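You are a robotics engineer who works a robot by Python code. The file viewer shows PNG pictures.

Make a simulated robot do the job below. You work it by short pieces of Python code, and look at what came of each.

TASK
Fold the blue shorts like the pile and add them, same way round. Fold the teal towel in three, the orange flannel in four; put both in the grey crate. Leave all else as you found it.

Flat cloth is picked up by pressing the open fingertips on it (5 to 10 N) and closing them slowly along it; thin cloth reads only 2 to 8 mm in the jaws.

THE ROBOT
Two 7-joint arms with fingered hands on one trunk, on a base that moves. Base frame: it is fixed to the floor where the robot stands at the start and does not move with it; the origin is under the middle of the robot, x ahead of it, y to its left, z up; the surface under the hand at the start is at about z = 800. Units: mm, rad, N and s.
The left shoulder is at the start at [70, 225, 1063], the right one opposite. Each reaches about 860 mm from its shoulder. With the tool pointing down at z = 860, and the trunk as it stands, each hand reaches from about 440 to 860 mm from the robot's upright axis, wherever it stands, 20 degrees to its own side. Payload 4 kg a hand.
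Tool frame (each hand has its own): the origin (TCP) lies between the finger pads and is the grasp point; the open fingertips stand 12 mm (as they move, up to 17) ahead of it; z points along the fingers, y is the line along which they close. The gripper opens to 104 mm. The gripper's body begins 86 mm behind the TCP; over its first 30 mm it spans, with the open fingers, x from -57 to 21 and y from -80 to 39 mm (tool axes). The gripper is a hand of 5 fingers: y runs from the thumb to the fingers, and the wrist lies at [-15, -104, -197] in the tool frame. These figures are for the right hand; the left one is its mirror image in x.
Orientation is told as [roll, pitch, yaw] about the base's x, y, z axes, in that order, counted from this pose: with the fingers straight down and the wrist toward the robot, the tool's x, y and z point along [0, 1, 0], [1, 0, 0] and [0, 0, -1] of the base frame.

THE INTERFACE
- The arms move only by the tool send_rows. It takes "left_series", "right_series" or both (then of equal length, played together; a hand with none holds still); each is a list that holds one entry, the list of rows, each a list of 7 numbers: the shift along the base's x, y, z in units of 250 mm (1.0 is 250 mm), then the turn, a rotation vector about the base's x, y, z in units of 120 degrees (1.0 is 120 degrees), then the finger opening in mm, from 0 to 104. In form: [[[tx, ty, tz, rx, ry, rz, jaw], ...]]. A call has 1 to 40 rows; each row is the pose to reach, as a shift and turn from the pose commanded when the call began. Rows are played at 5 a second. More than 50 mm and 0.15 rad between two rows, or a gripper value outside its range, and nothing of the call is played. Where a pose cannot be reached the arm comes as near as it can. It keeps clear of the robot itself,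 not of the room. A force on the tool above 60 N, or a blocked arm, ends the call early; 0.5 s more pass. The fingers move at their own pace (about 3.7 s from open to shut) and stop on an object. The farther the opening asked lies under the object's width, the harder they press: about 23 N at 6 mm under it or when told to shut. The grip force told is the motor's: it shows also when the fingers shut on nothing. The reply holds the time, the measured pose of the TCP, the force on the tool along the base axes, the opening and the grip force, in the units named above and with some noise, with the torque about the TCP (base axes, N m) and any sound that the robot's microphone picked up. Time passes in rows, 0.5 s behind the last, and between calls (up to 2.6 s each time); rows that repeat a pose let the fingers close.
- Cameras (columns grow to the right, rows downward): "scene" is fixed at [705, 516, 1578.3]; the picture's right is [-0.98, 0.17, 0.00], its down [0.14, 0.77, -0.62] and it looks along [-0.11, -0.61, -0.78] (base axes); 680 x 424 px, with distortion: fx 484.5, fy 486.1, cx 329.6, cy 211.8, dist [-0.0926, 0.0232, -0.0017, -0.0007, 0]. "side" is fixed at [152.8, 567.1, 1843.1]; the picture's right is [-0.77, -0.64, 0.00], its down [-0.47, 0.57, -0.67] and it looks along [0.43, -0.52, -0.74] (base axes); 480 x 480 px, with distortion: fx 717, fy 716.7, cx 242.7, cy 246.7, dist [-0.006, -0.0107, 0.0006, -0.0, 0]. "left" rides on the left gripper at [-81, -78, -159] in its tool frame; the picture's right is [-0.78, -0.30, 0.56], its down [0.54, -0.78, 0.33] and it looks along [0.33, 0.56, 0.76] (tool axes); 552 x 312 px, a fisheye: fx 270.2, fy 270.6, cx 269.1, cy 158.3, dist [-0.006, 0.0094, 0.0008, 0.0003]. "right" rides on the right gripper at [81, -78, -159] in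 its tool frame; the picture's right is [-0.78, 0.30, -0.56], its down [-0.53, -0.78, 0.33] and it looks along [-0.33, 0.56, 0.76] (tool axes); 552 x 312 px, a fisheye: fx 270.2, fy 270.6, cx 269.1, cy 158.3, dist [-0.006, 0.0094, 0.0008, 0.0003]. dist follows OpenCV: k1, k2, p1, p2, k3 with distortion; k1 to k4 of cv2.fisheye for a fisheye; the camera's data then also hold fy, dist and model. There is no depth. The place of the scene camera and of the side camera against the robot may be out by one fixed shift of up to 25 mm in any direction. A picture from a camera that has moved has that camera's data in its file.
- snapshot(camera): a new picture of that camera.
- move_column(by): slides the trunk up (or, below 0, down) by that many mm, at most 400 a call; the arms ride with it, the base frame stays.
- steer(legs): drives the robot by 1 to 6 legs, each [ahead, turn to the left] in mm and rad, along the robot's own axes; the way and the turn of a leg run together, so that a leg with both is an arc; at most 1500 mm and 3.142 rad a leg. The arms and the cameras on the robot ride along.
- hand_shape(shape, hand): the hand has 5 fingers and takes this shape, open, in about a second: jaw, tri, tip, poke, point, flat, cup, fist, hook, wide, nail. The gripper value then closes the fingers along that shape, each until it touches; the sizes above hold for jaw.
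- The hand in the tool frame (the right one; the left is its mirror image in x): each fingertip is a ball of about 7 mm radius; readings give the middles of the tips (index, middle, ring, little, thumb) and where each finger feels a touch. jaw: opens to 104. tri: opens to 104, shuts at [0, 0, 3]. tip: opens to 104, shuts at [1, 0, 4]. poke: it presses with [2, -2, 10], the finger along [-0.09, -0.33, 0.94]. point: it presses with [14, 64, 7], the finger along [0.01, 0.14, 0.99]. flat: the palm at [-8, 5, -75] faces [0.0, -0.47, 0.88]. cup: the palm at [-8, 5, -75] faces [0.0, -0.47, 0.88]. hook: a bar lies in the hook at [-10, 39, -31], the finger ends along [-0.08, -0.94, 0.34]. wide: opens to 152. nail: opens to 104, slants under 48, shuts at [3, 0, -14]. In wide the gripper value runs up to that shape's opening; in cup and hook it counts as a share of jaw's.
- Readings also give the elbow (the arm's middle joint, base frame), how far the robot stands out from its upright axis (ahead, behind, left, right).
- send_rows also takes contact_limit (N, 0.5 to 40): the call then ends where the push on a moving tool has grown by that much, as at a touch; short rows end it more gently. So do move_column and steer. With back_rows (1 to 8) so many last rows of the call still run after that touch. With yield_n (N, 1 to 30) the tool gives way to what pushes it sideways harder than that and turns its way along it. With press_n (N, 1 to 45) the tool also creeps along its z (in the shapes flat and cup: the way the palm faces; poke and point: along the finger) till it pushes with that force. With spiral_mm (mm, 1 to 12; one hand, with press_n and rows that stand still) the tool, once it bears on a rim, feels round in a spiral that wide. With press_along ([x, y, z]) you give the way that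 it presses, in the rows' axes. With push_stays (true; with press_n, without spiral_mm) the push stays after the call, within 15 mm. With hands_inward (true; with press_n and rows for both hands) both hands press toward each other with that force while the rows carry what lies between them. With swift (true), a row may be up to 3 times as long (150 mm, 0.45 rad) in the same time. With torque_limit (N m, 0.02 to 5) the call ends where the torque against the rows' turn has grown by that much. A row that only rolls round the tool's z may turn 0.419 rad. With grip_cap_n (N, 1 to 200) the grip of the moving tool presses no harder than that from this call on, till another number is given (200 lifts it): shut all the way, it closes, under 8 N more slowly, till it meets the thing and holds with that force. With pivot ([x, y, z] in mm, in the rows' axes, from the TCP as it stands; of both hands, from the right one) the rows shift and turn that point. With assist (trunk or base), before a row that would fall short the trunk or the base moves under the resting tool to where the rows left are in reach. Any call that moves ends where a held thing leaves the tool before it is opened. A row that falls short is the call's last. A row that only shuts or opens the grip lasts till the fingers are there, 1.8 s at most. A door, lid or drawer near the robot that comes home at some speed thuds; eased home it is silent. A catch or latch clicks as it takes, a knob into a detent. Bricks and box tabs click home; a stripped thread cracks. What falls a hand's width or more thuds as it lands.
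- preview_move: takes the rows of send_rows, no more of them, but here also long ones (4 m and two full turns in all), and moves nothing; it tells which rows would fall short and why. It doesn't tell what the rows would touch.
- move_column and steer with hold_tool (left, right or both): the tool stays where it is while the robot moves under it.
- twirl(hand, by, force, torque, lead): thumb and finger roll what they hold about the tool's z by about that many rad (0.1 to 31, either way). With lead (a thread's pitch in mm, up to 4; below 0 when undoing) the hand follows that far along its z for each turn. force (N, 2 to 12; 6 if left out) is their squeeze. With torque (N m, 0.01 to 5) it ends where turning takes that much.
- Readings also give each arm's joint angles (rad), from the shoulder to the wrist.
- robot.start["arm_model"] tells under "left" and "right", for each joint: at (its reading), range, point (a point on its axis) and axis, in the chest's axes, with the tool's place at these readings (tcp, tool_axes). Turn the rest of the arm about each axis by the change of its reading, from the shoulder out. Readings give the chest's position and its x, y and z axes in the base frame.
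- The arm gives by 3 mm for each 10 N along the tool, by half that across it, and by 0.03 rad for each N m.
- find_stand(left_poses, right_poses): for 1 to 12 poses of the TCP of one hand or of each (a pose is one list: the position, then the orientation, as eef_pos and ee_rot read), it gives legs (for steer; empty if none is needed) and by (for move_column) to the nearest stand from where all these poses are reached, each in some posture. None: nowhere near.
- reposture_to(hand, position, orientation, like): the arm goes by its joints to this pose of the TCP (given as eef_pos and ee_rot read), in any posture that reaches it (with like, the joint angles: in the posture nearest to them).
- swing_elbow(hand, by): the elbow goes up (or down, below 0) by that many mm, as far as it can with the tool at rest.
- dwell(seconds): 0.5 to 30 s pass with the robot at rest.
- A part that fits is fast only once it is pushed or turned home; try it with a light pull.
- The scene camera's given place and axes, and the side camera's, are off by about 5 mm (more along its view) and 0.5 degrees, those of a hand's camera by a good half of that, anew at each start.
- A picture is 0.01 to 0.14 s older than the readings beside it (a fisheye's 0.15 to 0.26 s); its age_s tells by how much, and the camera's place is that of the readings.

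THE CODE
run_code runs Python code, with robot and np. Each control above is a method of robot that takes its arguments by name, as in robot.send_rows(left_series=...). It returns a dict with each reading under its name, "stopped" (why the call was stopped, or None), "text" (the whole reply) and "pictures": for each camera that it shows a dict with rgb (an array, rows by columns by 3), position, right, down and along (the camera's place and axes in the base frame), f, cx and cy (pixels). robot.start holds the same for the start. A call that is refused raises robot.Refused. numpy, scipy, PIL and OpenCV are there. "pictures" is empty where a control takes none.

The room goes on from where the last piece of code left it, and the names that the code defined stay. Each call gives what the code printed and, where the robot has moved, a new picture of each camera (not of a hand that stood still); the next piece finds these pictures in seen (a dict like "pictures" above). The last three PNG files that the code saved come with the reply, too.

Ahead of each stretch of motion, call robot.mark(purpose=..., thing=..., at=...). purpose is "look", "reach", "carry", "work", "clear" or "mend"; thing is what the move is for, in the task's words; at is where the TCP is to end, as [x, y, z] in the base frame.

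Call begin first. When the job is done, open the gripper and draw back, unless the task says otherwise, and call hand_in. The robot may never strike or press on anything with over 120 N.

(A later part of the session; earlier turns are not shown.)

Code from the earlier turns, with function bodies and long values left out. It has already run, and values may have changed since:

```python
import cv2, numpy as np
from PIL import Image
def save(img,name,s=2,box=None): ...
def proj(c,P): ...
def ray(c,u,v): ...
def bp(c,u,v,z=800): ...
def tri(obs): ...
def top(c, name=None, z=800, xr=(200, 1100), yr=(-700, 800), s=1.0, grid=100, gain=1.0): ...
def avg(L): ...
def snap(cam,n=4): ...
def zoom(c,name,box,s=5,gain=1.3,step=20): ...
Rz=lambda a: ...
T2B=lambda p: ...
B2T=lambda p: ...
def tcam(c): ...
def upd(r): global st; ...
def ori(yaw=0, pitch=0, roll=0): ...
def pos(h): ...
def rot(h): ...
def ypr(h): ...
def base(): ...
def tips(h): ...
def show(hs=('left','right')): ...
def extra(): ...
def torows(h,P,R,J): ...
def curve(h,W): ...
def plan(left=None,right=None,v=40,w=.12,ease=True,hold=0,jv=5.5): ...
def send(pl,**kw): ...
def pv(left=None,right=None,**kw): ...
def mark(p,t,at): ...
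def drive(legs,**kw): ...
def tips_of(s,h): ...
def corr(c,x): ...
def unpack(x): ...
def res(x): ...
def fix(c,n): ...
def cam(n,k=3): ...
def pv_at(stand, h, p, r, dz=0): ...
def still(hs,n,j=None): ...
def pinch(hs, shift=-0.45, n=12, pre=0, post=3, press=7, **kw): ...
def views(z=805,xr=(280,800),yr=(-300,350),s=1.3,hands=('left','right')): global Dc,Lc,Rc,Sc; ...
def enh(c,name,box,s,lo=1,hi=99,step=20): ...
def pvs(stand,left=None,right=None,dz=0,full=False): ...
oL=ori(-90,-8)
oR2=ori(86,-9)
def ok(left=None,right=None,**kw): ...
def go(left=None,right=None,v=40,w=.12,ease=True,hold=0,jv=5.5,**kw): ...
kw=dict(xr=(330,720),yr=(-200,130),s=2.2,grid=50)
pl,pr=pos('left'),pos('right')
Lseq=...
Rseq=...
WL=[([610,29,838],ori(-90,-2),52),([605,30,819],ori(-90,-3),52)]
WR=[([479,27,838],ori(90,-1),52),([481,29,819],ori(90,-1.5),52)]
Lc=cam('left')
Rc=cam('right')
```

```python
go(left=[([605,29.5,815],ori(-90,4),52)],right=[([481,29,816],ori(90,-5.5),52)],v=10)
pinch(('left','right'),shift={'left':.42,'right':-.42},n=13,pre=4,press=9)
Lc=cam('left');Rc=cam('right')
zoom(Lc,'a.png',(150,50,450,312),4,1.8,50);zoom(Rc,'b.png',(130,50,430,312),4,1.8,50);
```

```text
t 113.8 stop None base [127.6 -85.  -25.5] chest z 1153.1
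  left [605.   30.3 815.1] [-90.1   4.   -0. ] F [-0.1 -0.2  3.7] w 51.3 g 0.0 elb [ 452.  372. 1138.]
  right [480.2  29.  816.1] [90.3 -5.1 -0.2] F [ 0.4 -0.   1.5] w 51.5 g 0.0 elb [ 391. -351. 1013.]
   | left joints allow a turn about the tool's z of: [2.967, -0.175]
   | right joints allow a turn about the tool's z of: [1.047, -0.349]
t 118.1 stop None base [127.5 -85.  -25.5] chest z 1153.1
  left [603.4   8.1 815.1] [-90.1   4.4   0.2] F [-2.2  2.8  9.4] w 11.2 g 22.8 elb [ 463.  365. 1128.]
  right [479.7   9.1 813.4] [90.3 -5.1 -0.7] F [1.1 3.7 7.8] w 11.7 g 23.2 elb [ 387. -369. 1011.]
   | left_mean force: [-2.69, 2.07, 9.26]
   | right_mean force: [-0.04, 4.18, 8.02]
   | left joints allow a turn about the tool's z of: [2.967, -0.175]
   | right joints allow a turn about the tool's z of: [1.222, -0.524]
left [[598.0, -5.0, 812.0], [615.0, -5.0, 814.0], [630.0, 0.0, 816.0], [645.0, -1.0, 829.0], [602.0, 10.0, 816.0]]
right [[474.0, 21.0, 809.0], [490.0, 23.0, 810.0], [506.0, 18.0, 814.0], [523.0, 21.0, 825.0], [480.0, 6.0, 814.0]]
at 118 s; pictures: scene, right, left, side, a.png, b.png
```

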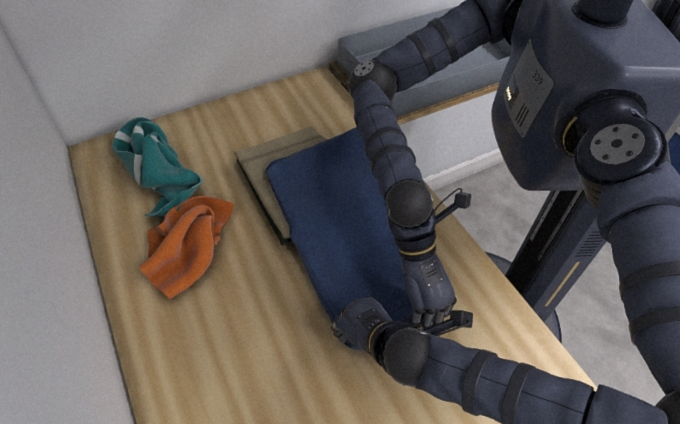

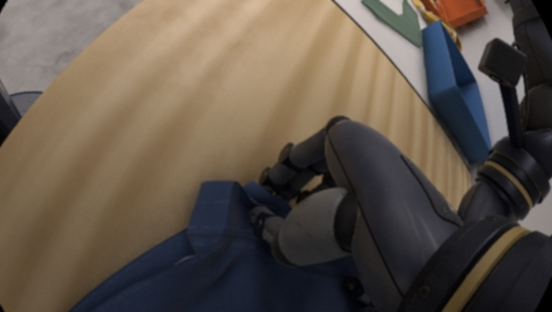

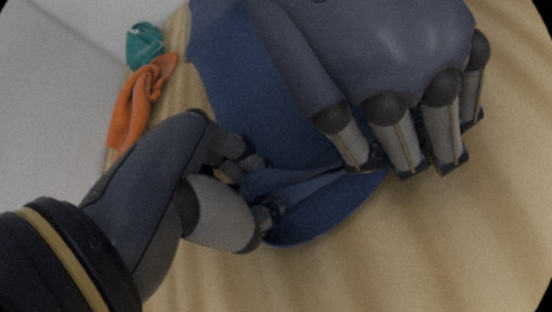

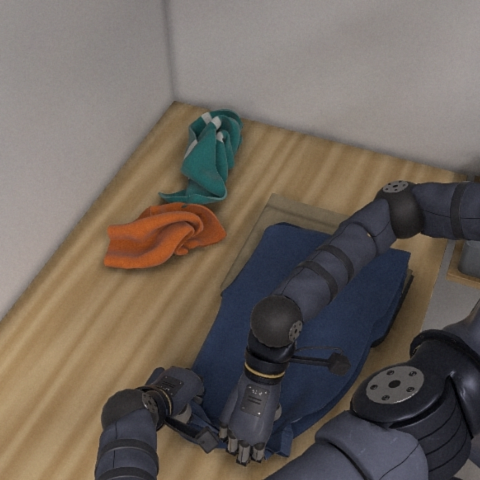

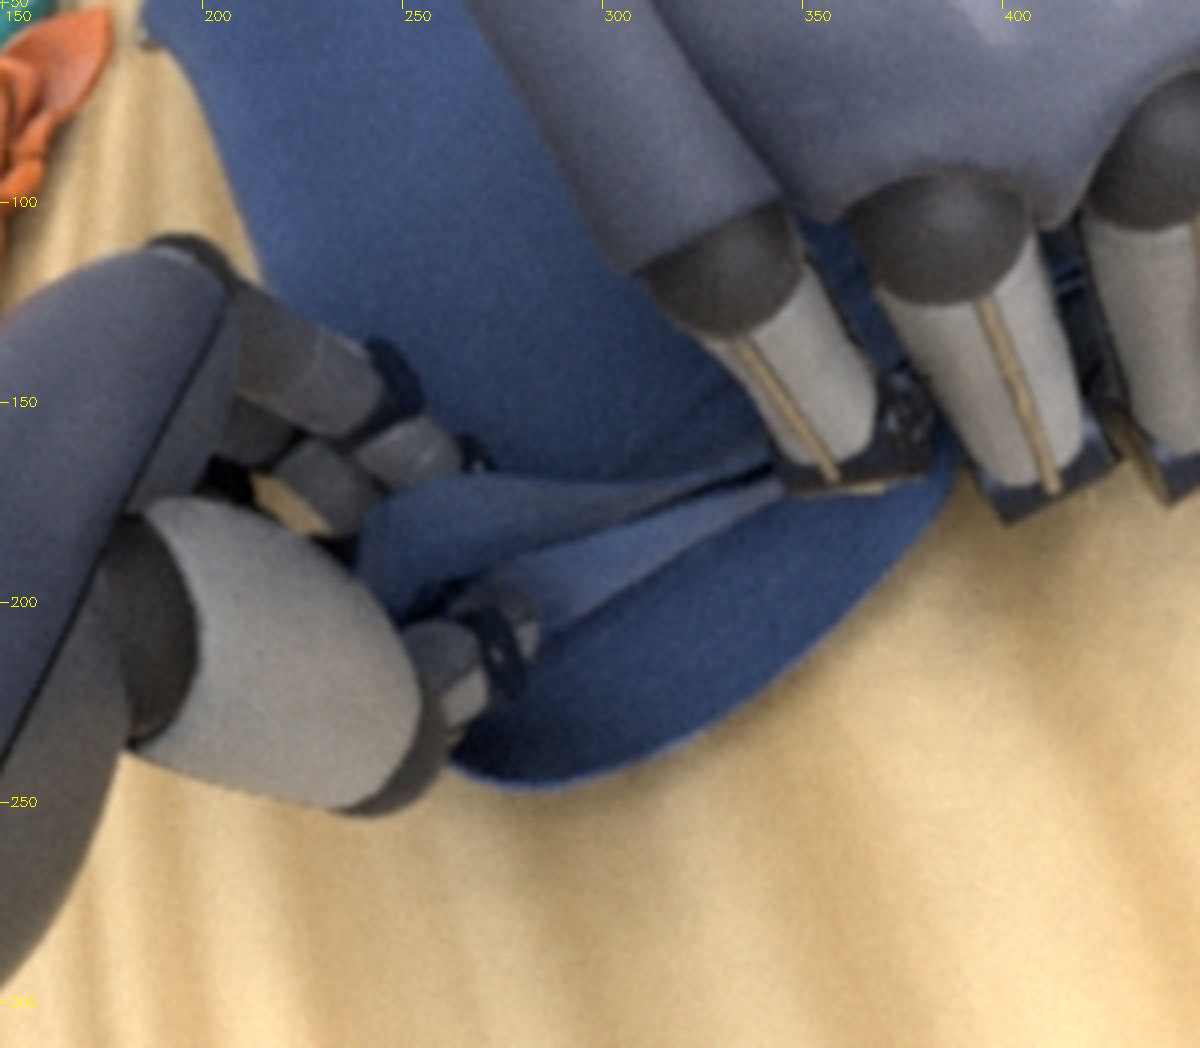

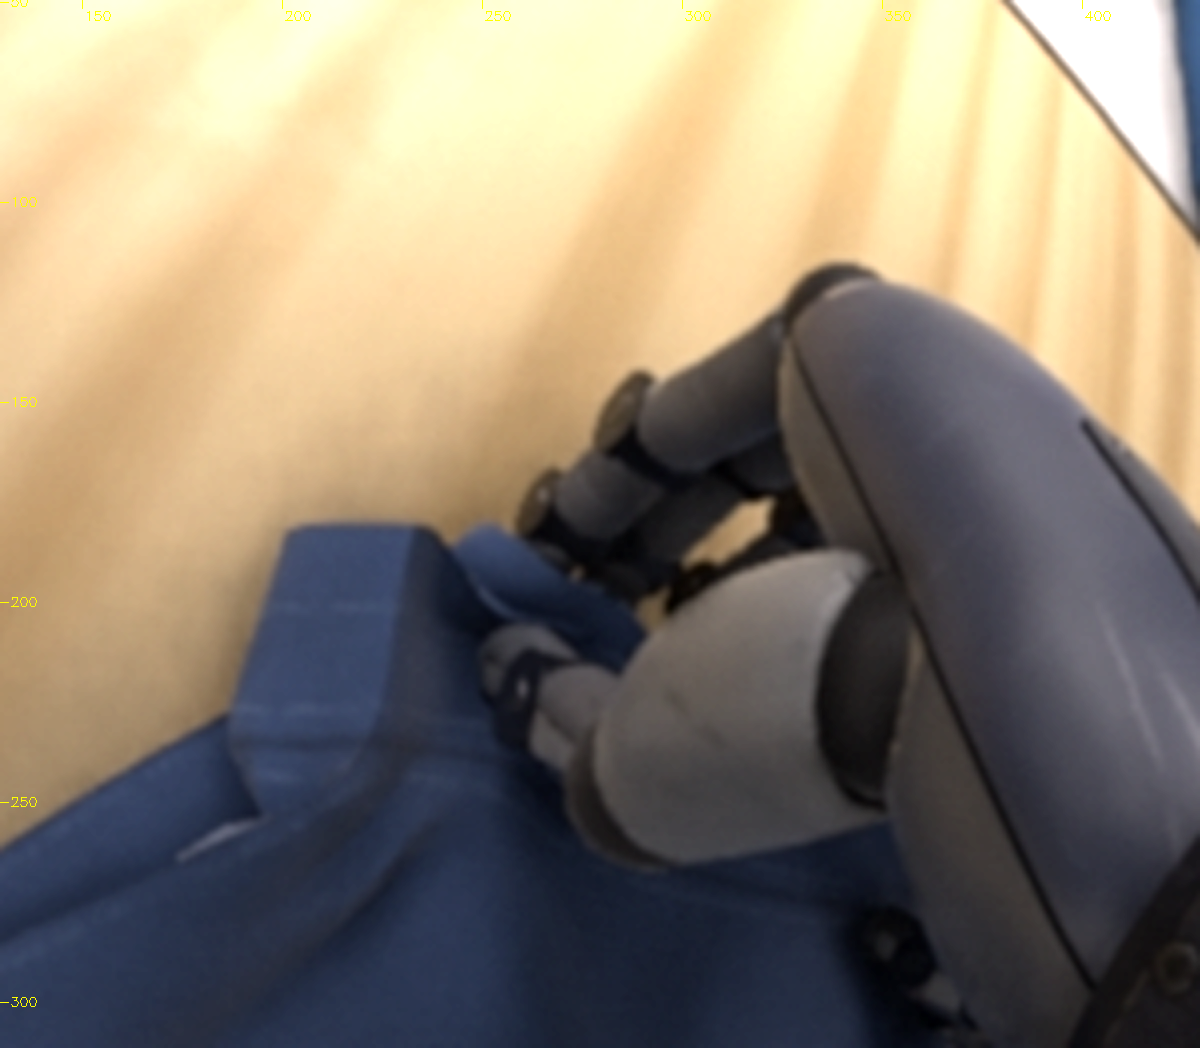

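```python
path=[(2,850,0),(-35,935,.2),(-115,1012,.4),(-225,1042,.55),(-325,1015,.7),(-395,955,.9),(-425,915,1)]
WL=[([604+12*k,v,z],ori(-90,4-28*k),0) for v,z,k in path];WR=[([480+12*k,v,z],ori(90,-5+30*k),0) for v,z,k in path]
mark('work','blue shorts',WR[-1][0]);go(left=WL,right=WR,v=25)
Sc=cam('scene');Dc=cam('side');Rc=cam('right');Lc=cam('left')
kw=dict(xr=(280,720),yr=(-560,-100),s=1.8,grid=50)
Image.fromarray(np.hstack([top(c,None,z=860,gain=1.6,**kw) for c in (Sc,Dc)])).save('a.png')
zoom(Lc,'b.png',(0,0,552,312),2.8,1.8,50);zoom(Rc,'c.png',(0,0,552,312),2.8,1.8,50);
```

```text
t 123.9 stop None base [127.5 -85.  -25.5] chest z 1153.0
  left [ 617.2 -424.9  911.1] [-89.7 -24.5   0.3] F [1.  1.7 1.5] w 6.6 g 23.2 elb [ 550. -112. 1132.]
  right [ 493.4 -428.   908.9] [89.8 24.5  0.5] F [ 1.   1.8 -1.4] w 4.2 g 23.3 elb [ 199. -608. 1030.]
   | left joints allow a turn about the tool's z of: [0.349, -1.222]
   | right joints allow a turn about the tool's z of: [3.84, -1.571]
at 124 s; pictures: scene, right, left, side, a.png, b.png, c.png
```

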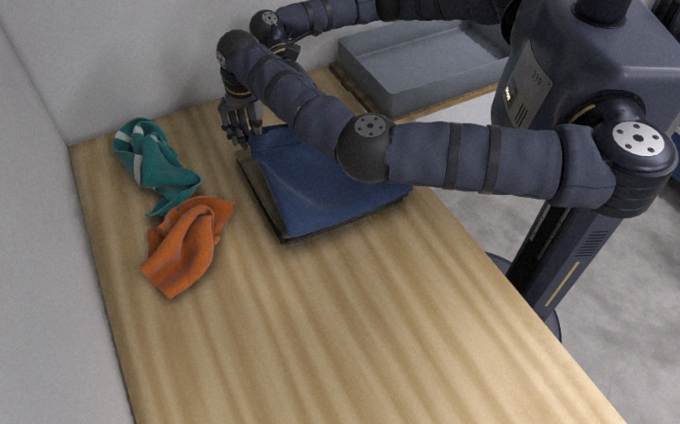

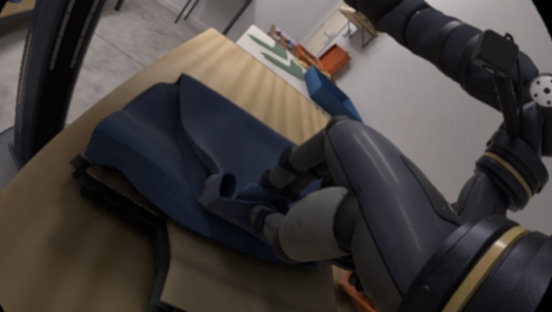

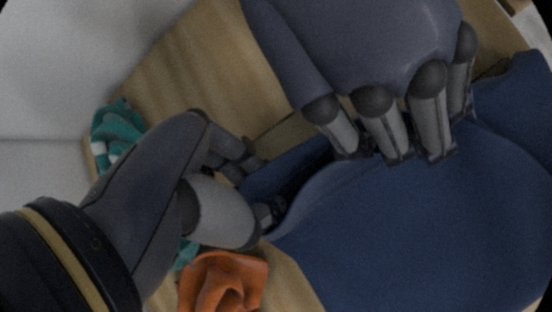

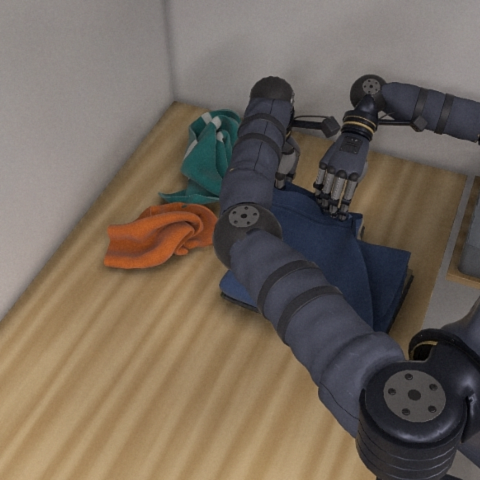

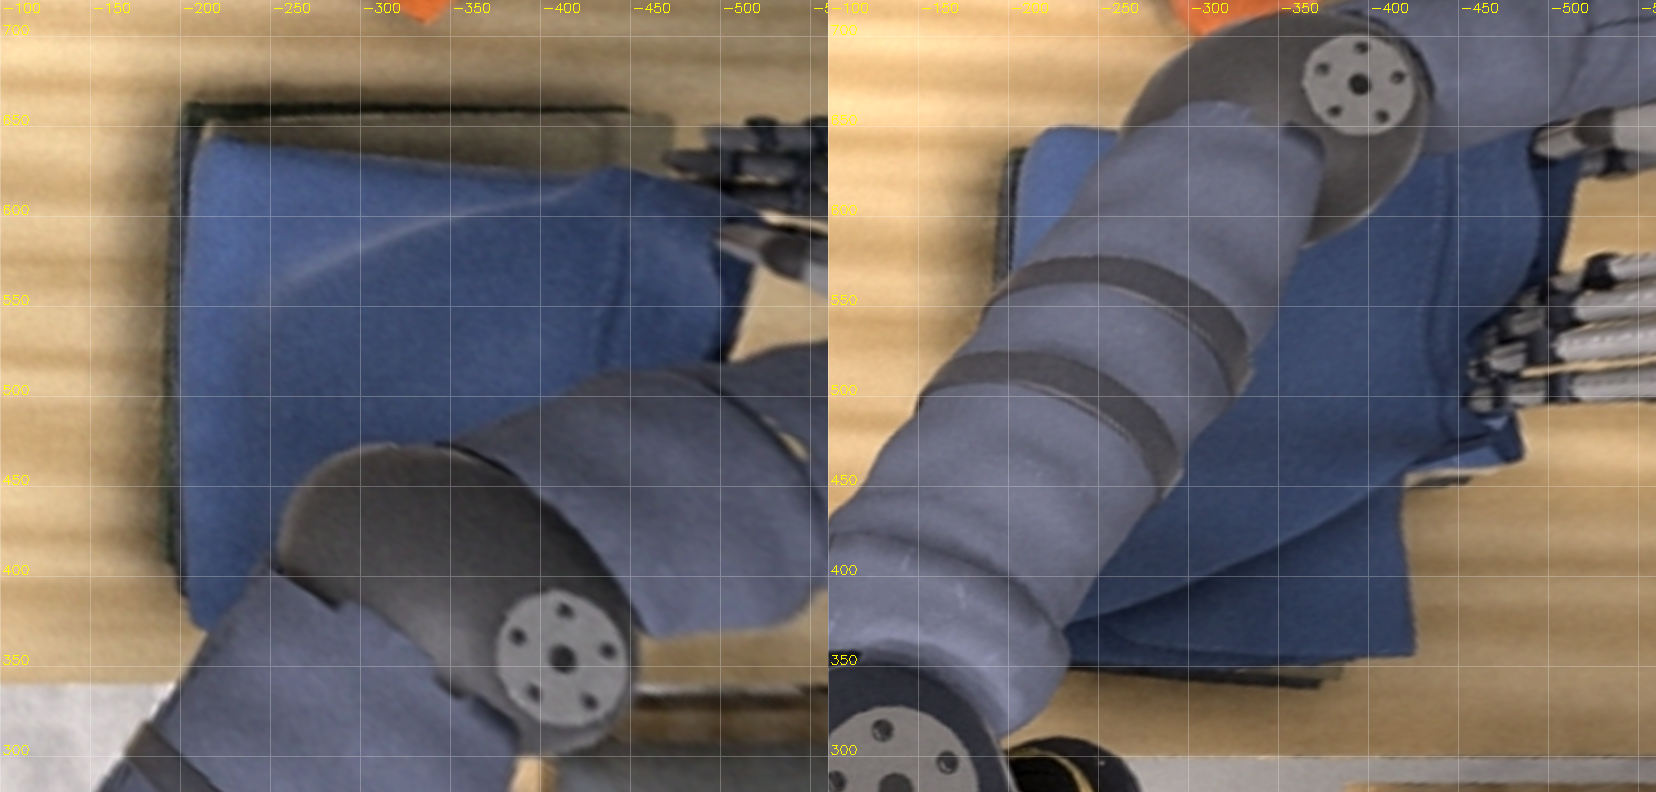

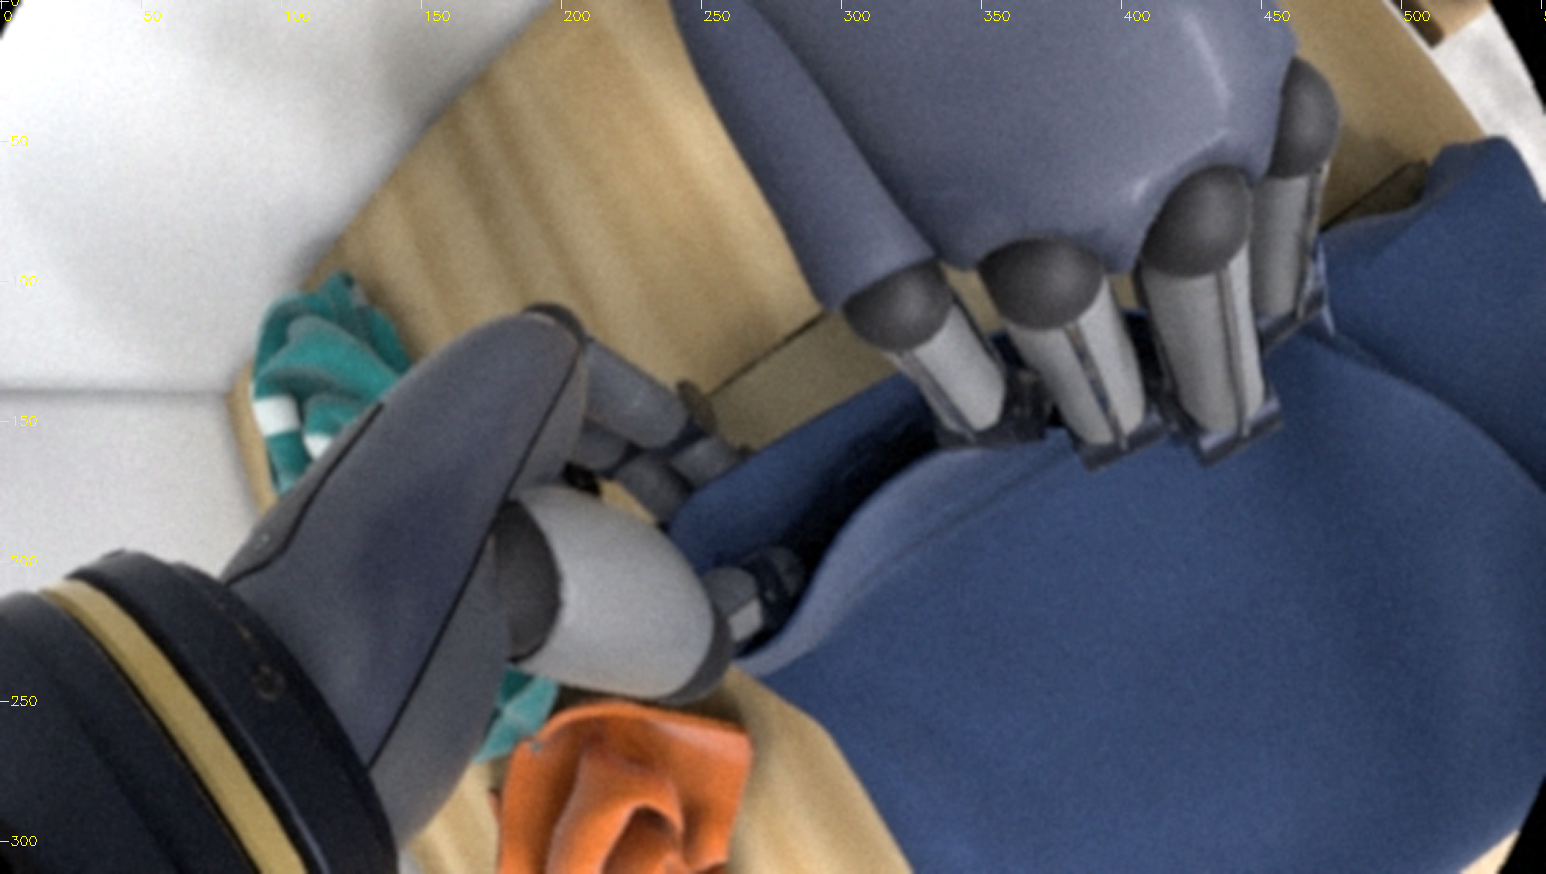

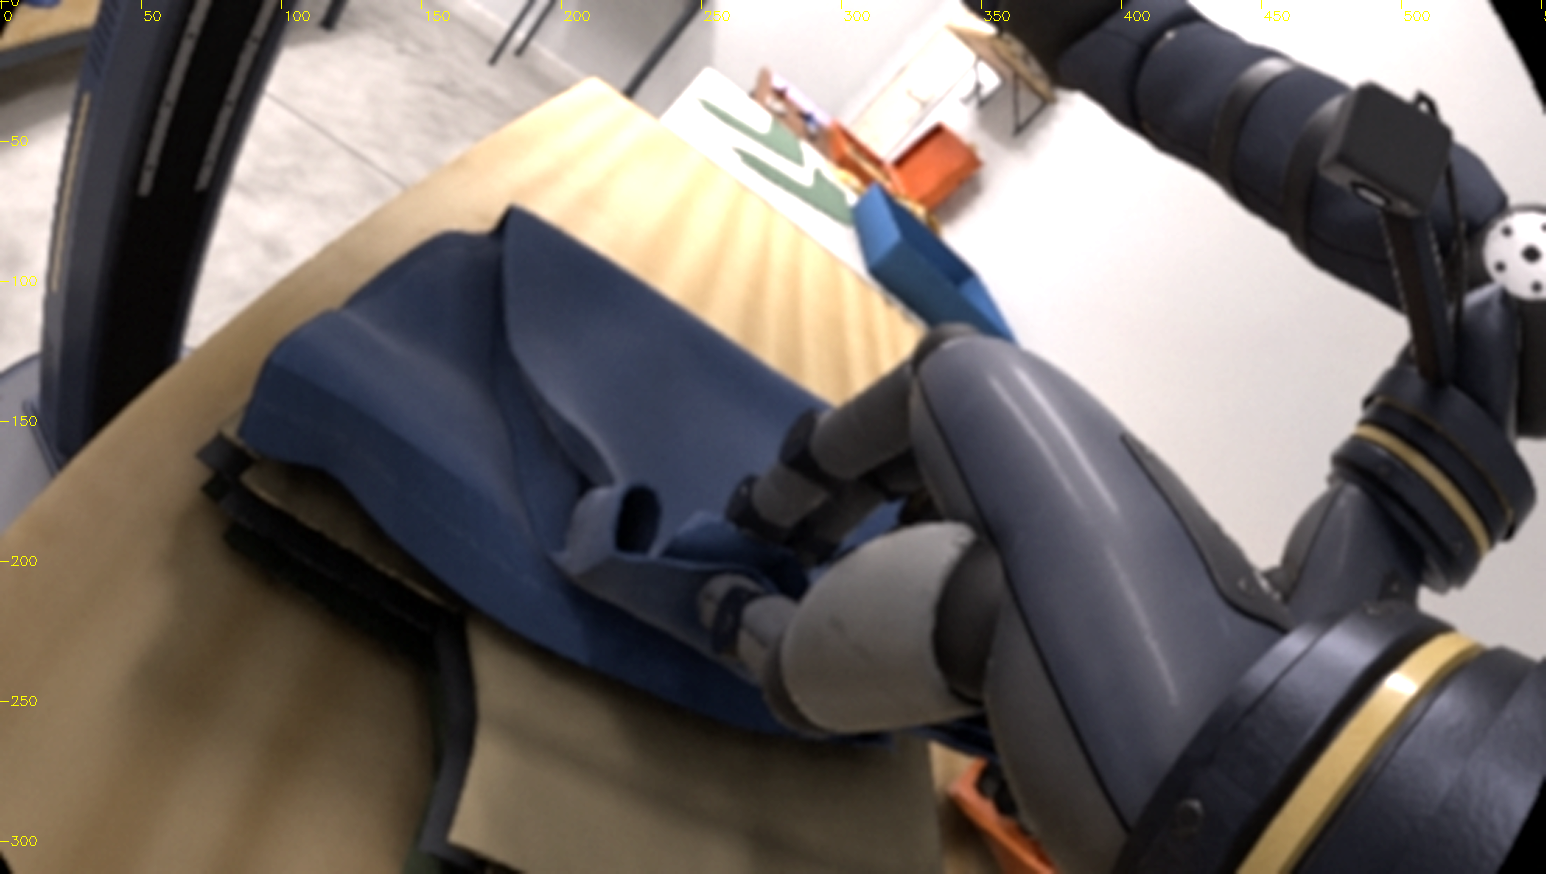

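```python
WL=[([623,-446,890],ori(-90,-24),0),([623,-450,887],ori(-90,-22),14),([623,-462,888],ori(-90,-12),44)]
WR=[([499,-448,889],ori(90,25),0),([499,-452,886],ori(90,22),14),([499,-464,887],ori(90,12),44)]
mark('work','blue shorts',WR[-1][0]);go(left=WL,right=WR,v=12,hold=1)
Sc=cam('scene');Dc=cam('side');Rc=cam('right');Lc=cam('left')
Image.fromarray(np.hstack([top(c,None,z=862,gain=1.6,**kw) for c in (Sc,Dc)])).save('a.png')
zoom(Lc,'b.png',(100,50,552,312),3.2,1.8,50);zoom(Rc,'c.png',(50,50,450,312),3.5,1.8,50);
```

```text
t 127.1 stop None base [127.6 -85.  -25.5] chest z 1153.0
  left [ 623.6 -462.   887.9] [-89.9 -12.1  -0.4] F [ 0.8 -0.1  0.9] w 42.0 g 0.0 elb [ 553. -102. 1106.]
  right [ 499.4 -464.   887.6] [90.  12.4 -0.1] F [-0.   2.6 -3.2] w 42.9 g 0.1 elb [ 204. -611. 1042.]
   | left joints allow a turn about the tool's z of: [0.349, -1.396]
   | right joints allow a turn about the tool's z of: [3.84, -1.571]
at 127 s; pictures: scene, right, left, side, a.png, b.png, c.png
```

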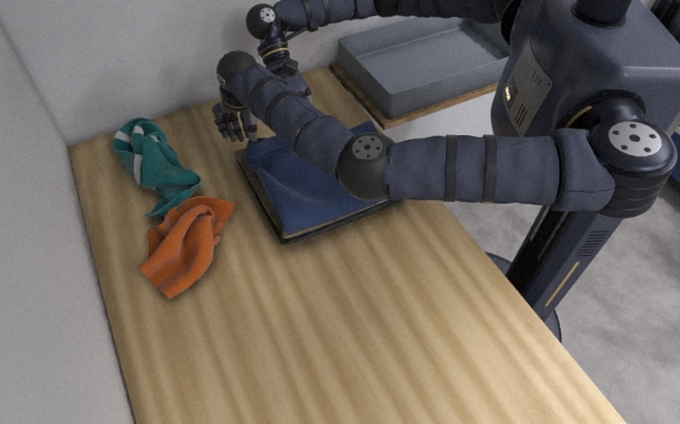

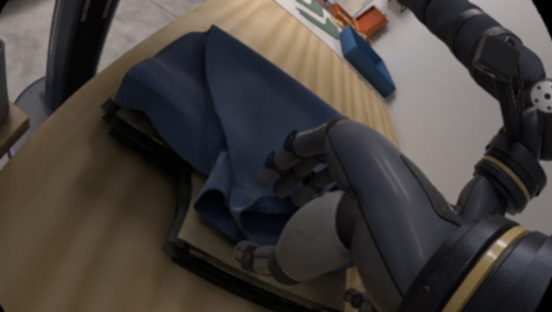

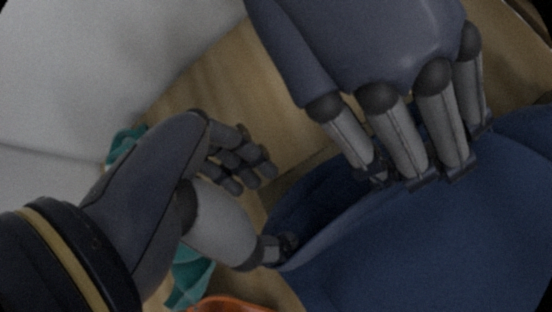

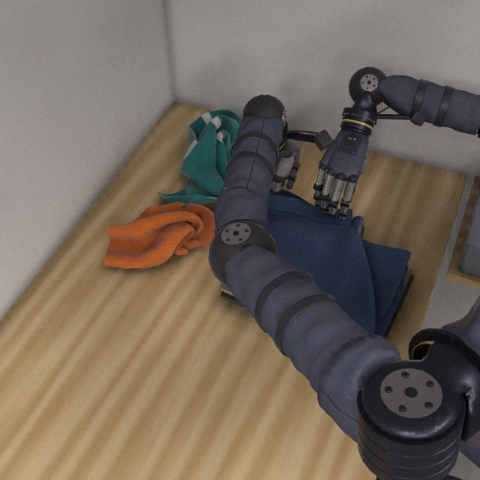

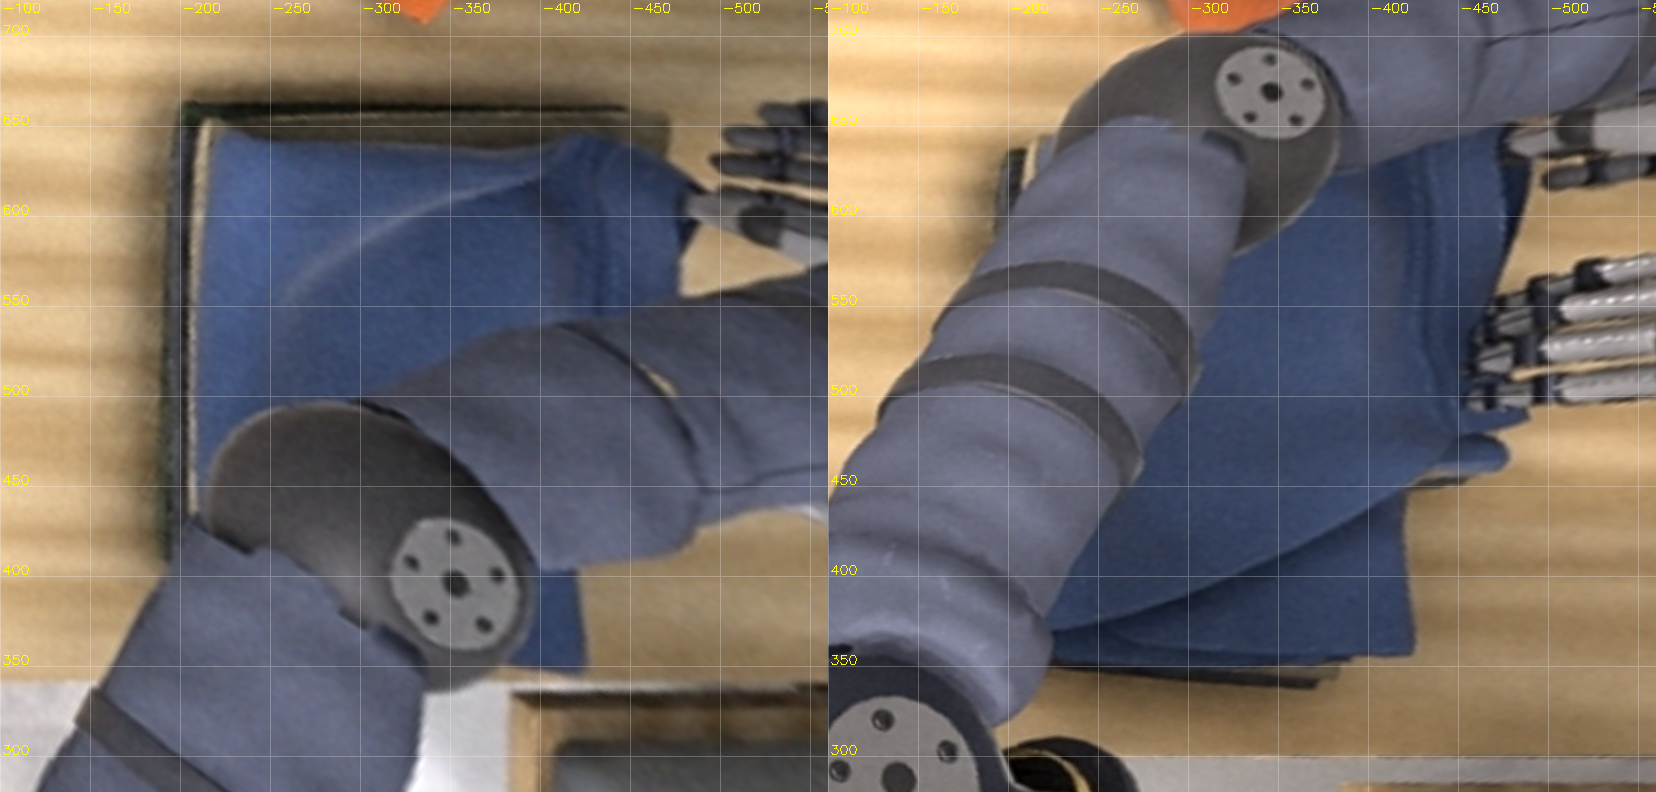

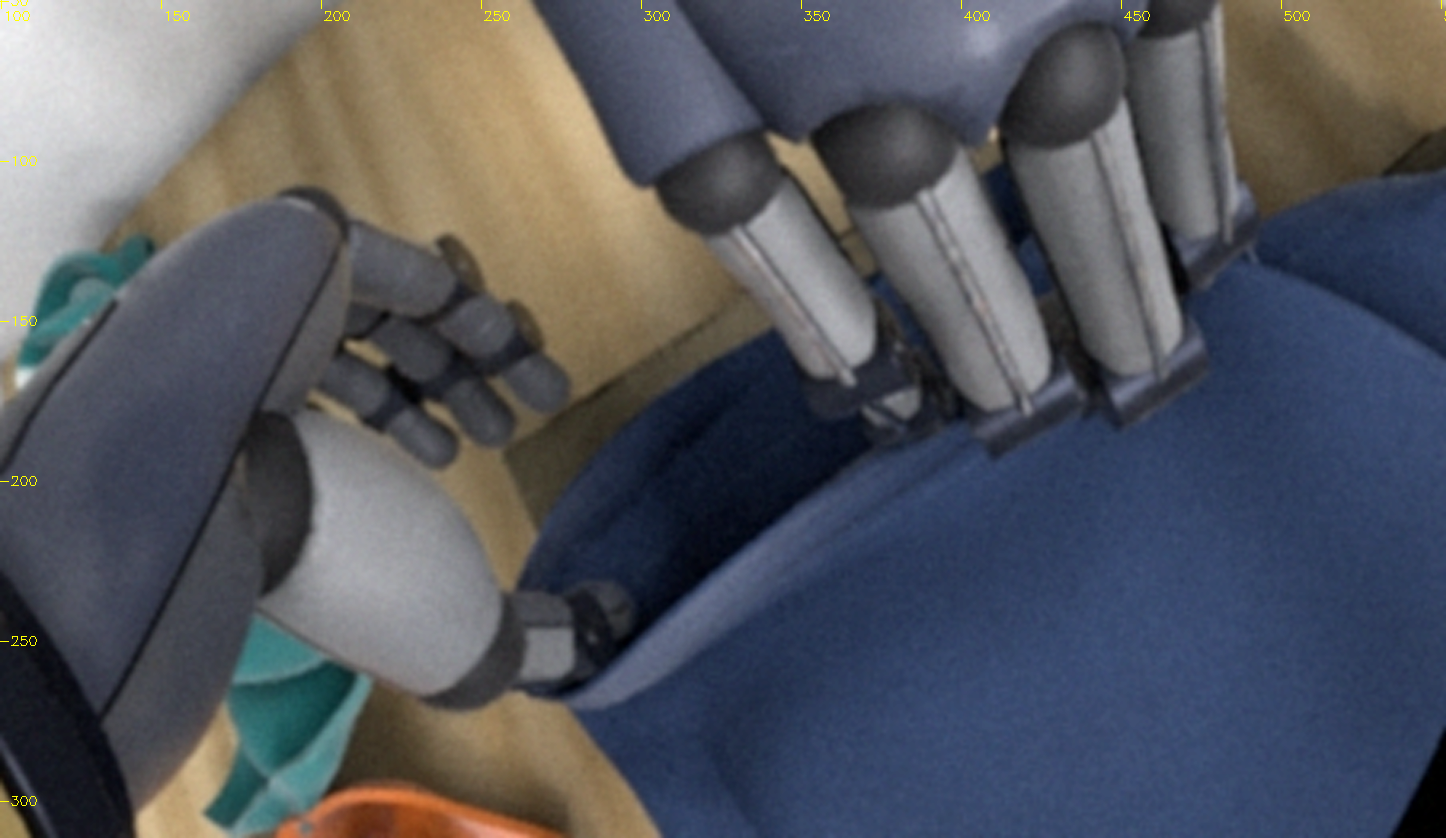

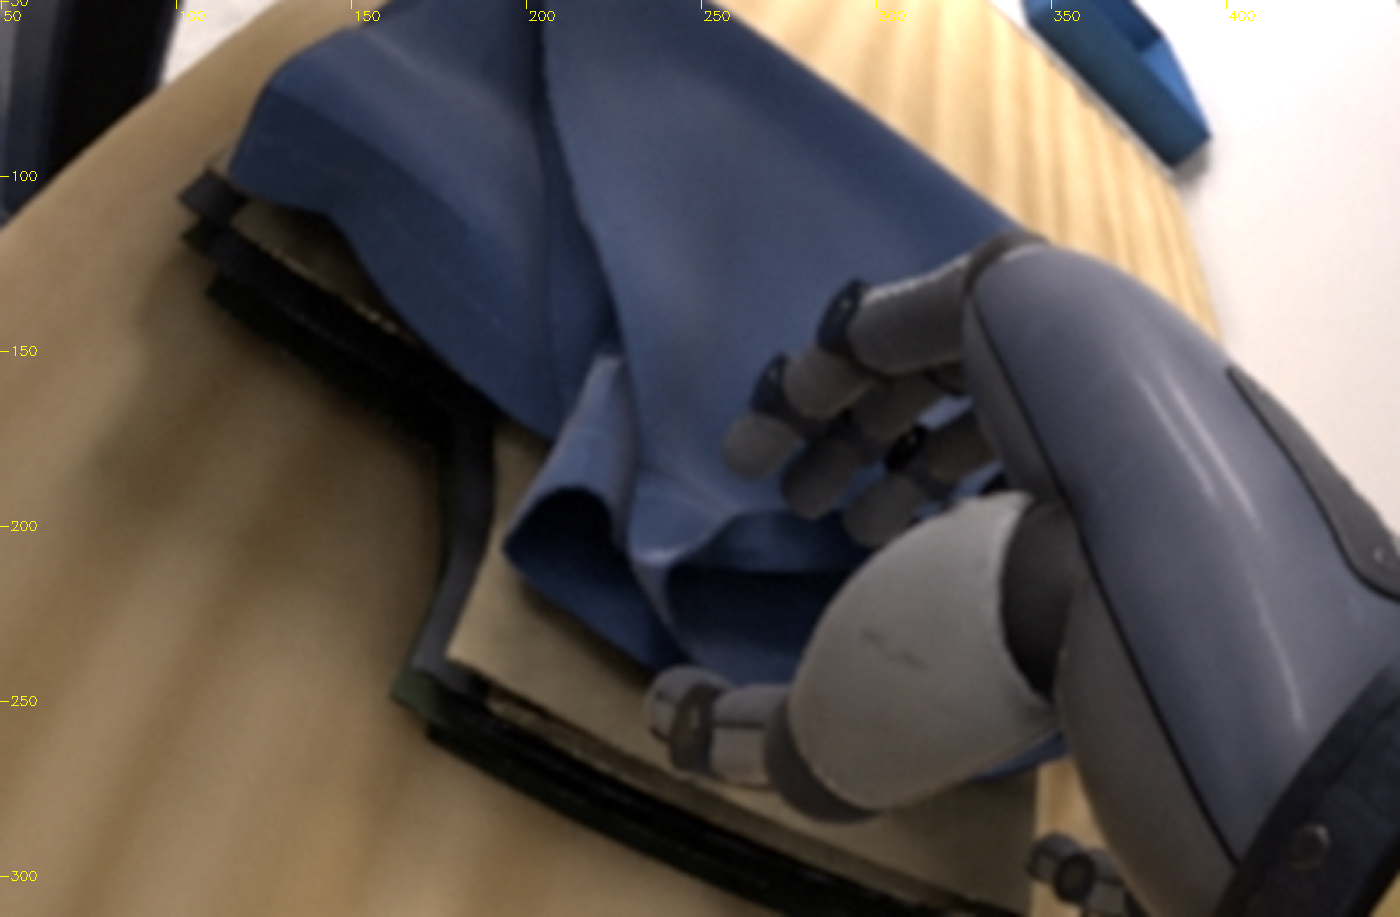

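```python
WL=[([623,-482,886],ori(-90,-6),44),([623,-530,886],ori(-90,0),44),([625,-535,915],ori(-85,0),44),([640,-480,975],ori(-70,5),50)]
WR=[([499,-470,882],ori(90,2),44),([499,-530,880],ori(90,-4),44),([495,-535,912],ori(85,0),44),([440,-500,985],ori(60,0),50)]
mark('clear','blue shorts',WR[-1][0]);go(left=WL,right=WR,v=18)
Sc=cam('scene');Dc=cam('side');Rc=cam('right');Lc=cam('left')
Image.fromarray(np.hstack([top(c,None,z=862,gain=1.6,**kw) for c in (Sc,Dc)])).save('a.png')
zoom(Lc,'b.png',(0,0,552,312),2.8,1.8,50);zoom(Rc,'c.png',(0,0,552,312),2.8,1.8,50);
```

```text
t 130.6 stop None base [127.6 -85.  -25.5] chest z 1153.5
  left [ 639.6 -480.4  975.1] [-70.    5.3  -0.1] F [-0.4 -0.4 -1.4] w 48.6 g 0.1 elb [ 587.  -51. 1154.]
  right [ 439.7 -500.7  985.2] [59.9 -0.3  0. ] F [ 0.1 -0.8 -0.6] w 48.4 g 0.1 elb [ 104. -648. 1107.]
   | left joints allow a turn about the tool's z of: [0.873, -1.396]
   | right joints allow a turn about the tool's z of: [3.316, -2.443]
at 131 s; pictures: scene, right, left, side, a.png, b.png, c.png
```

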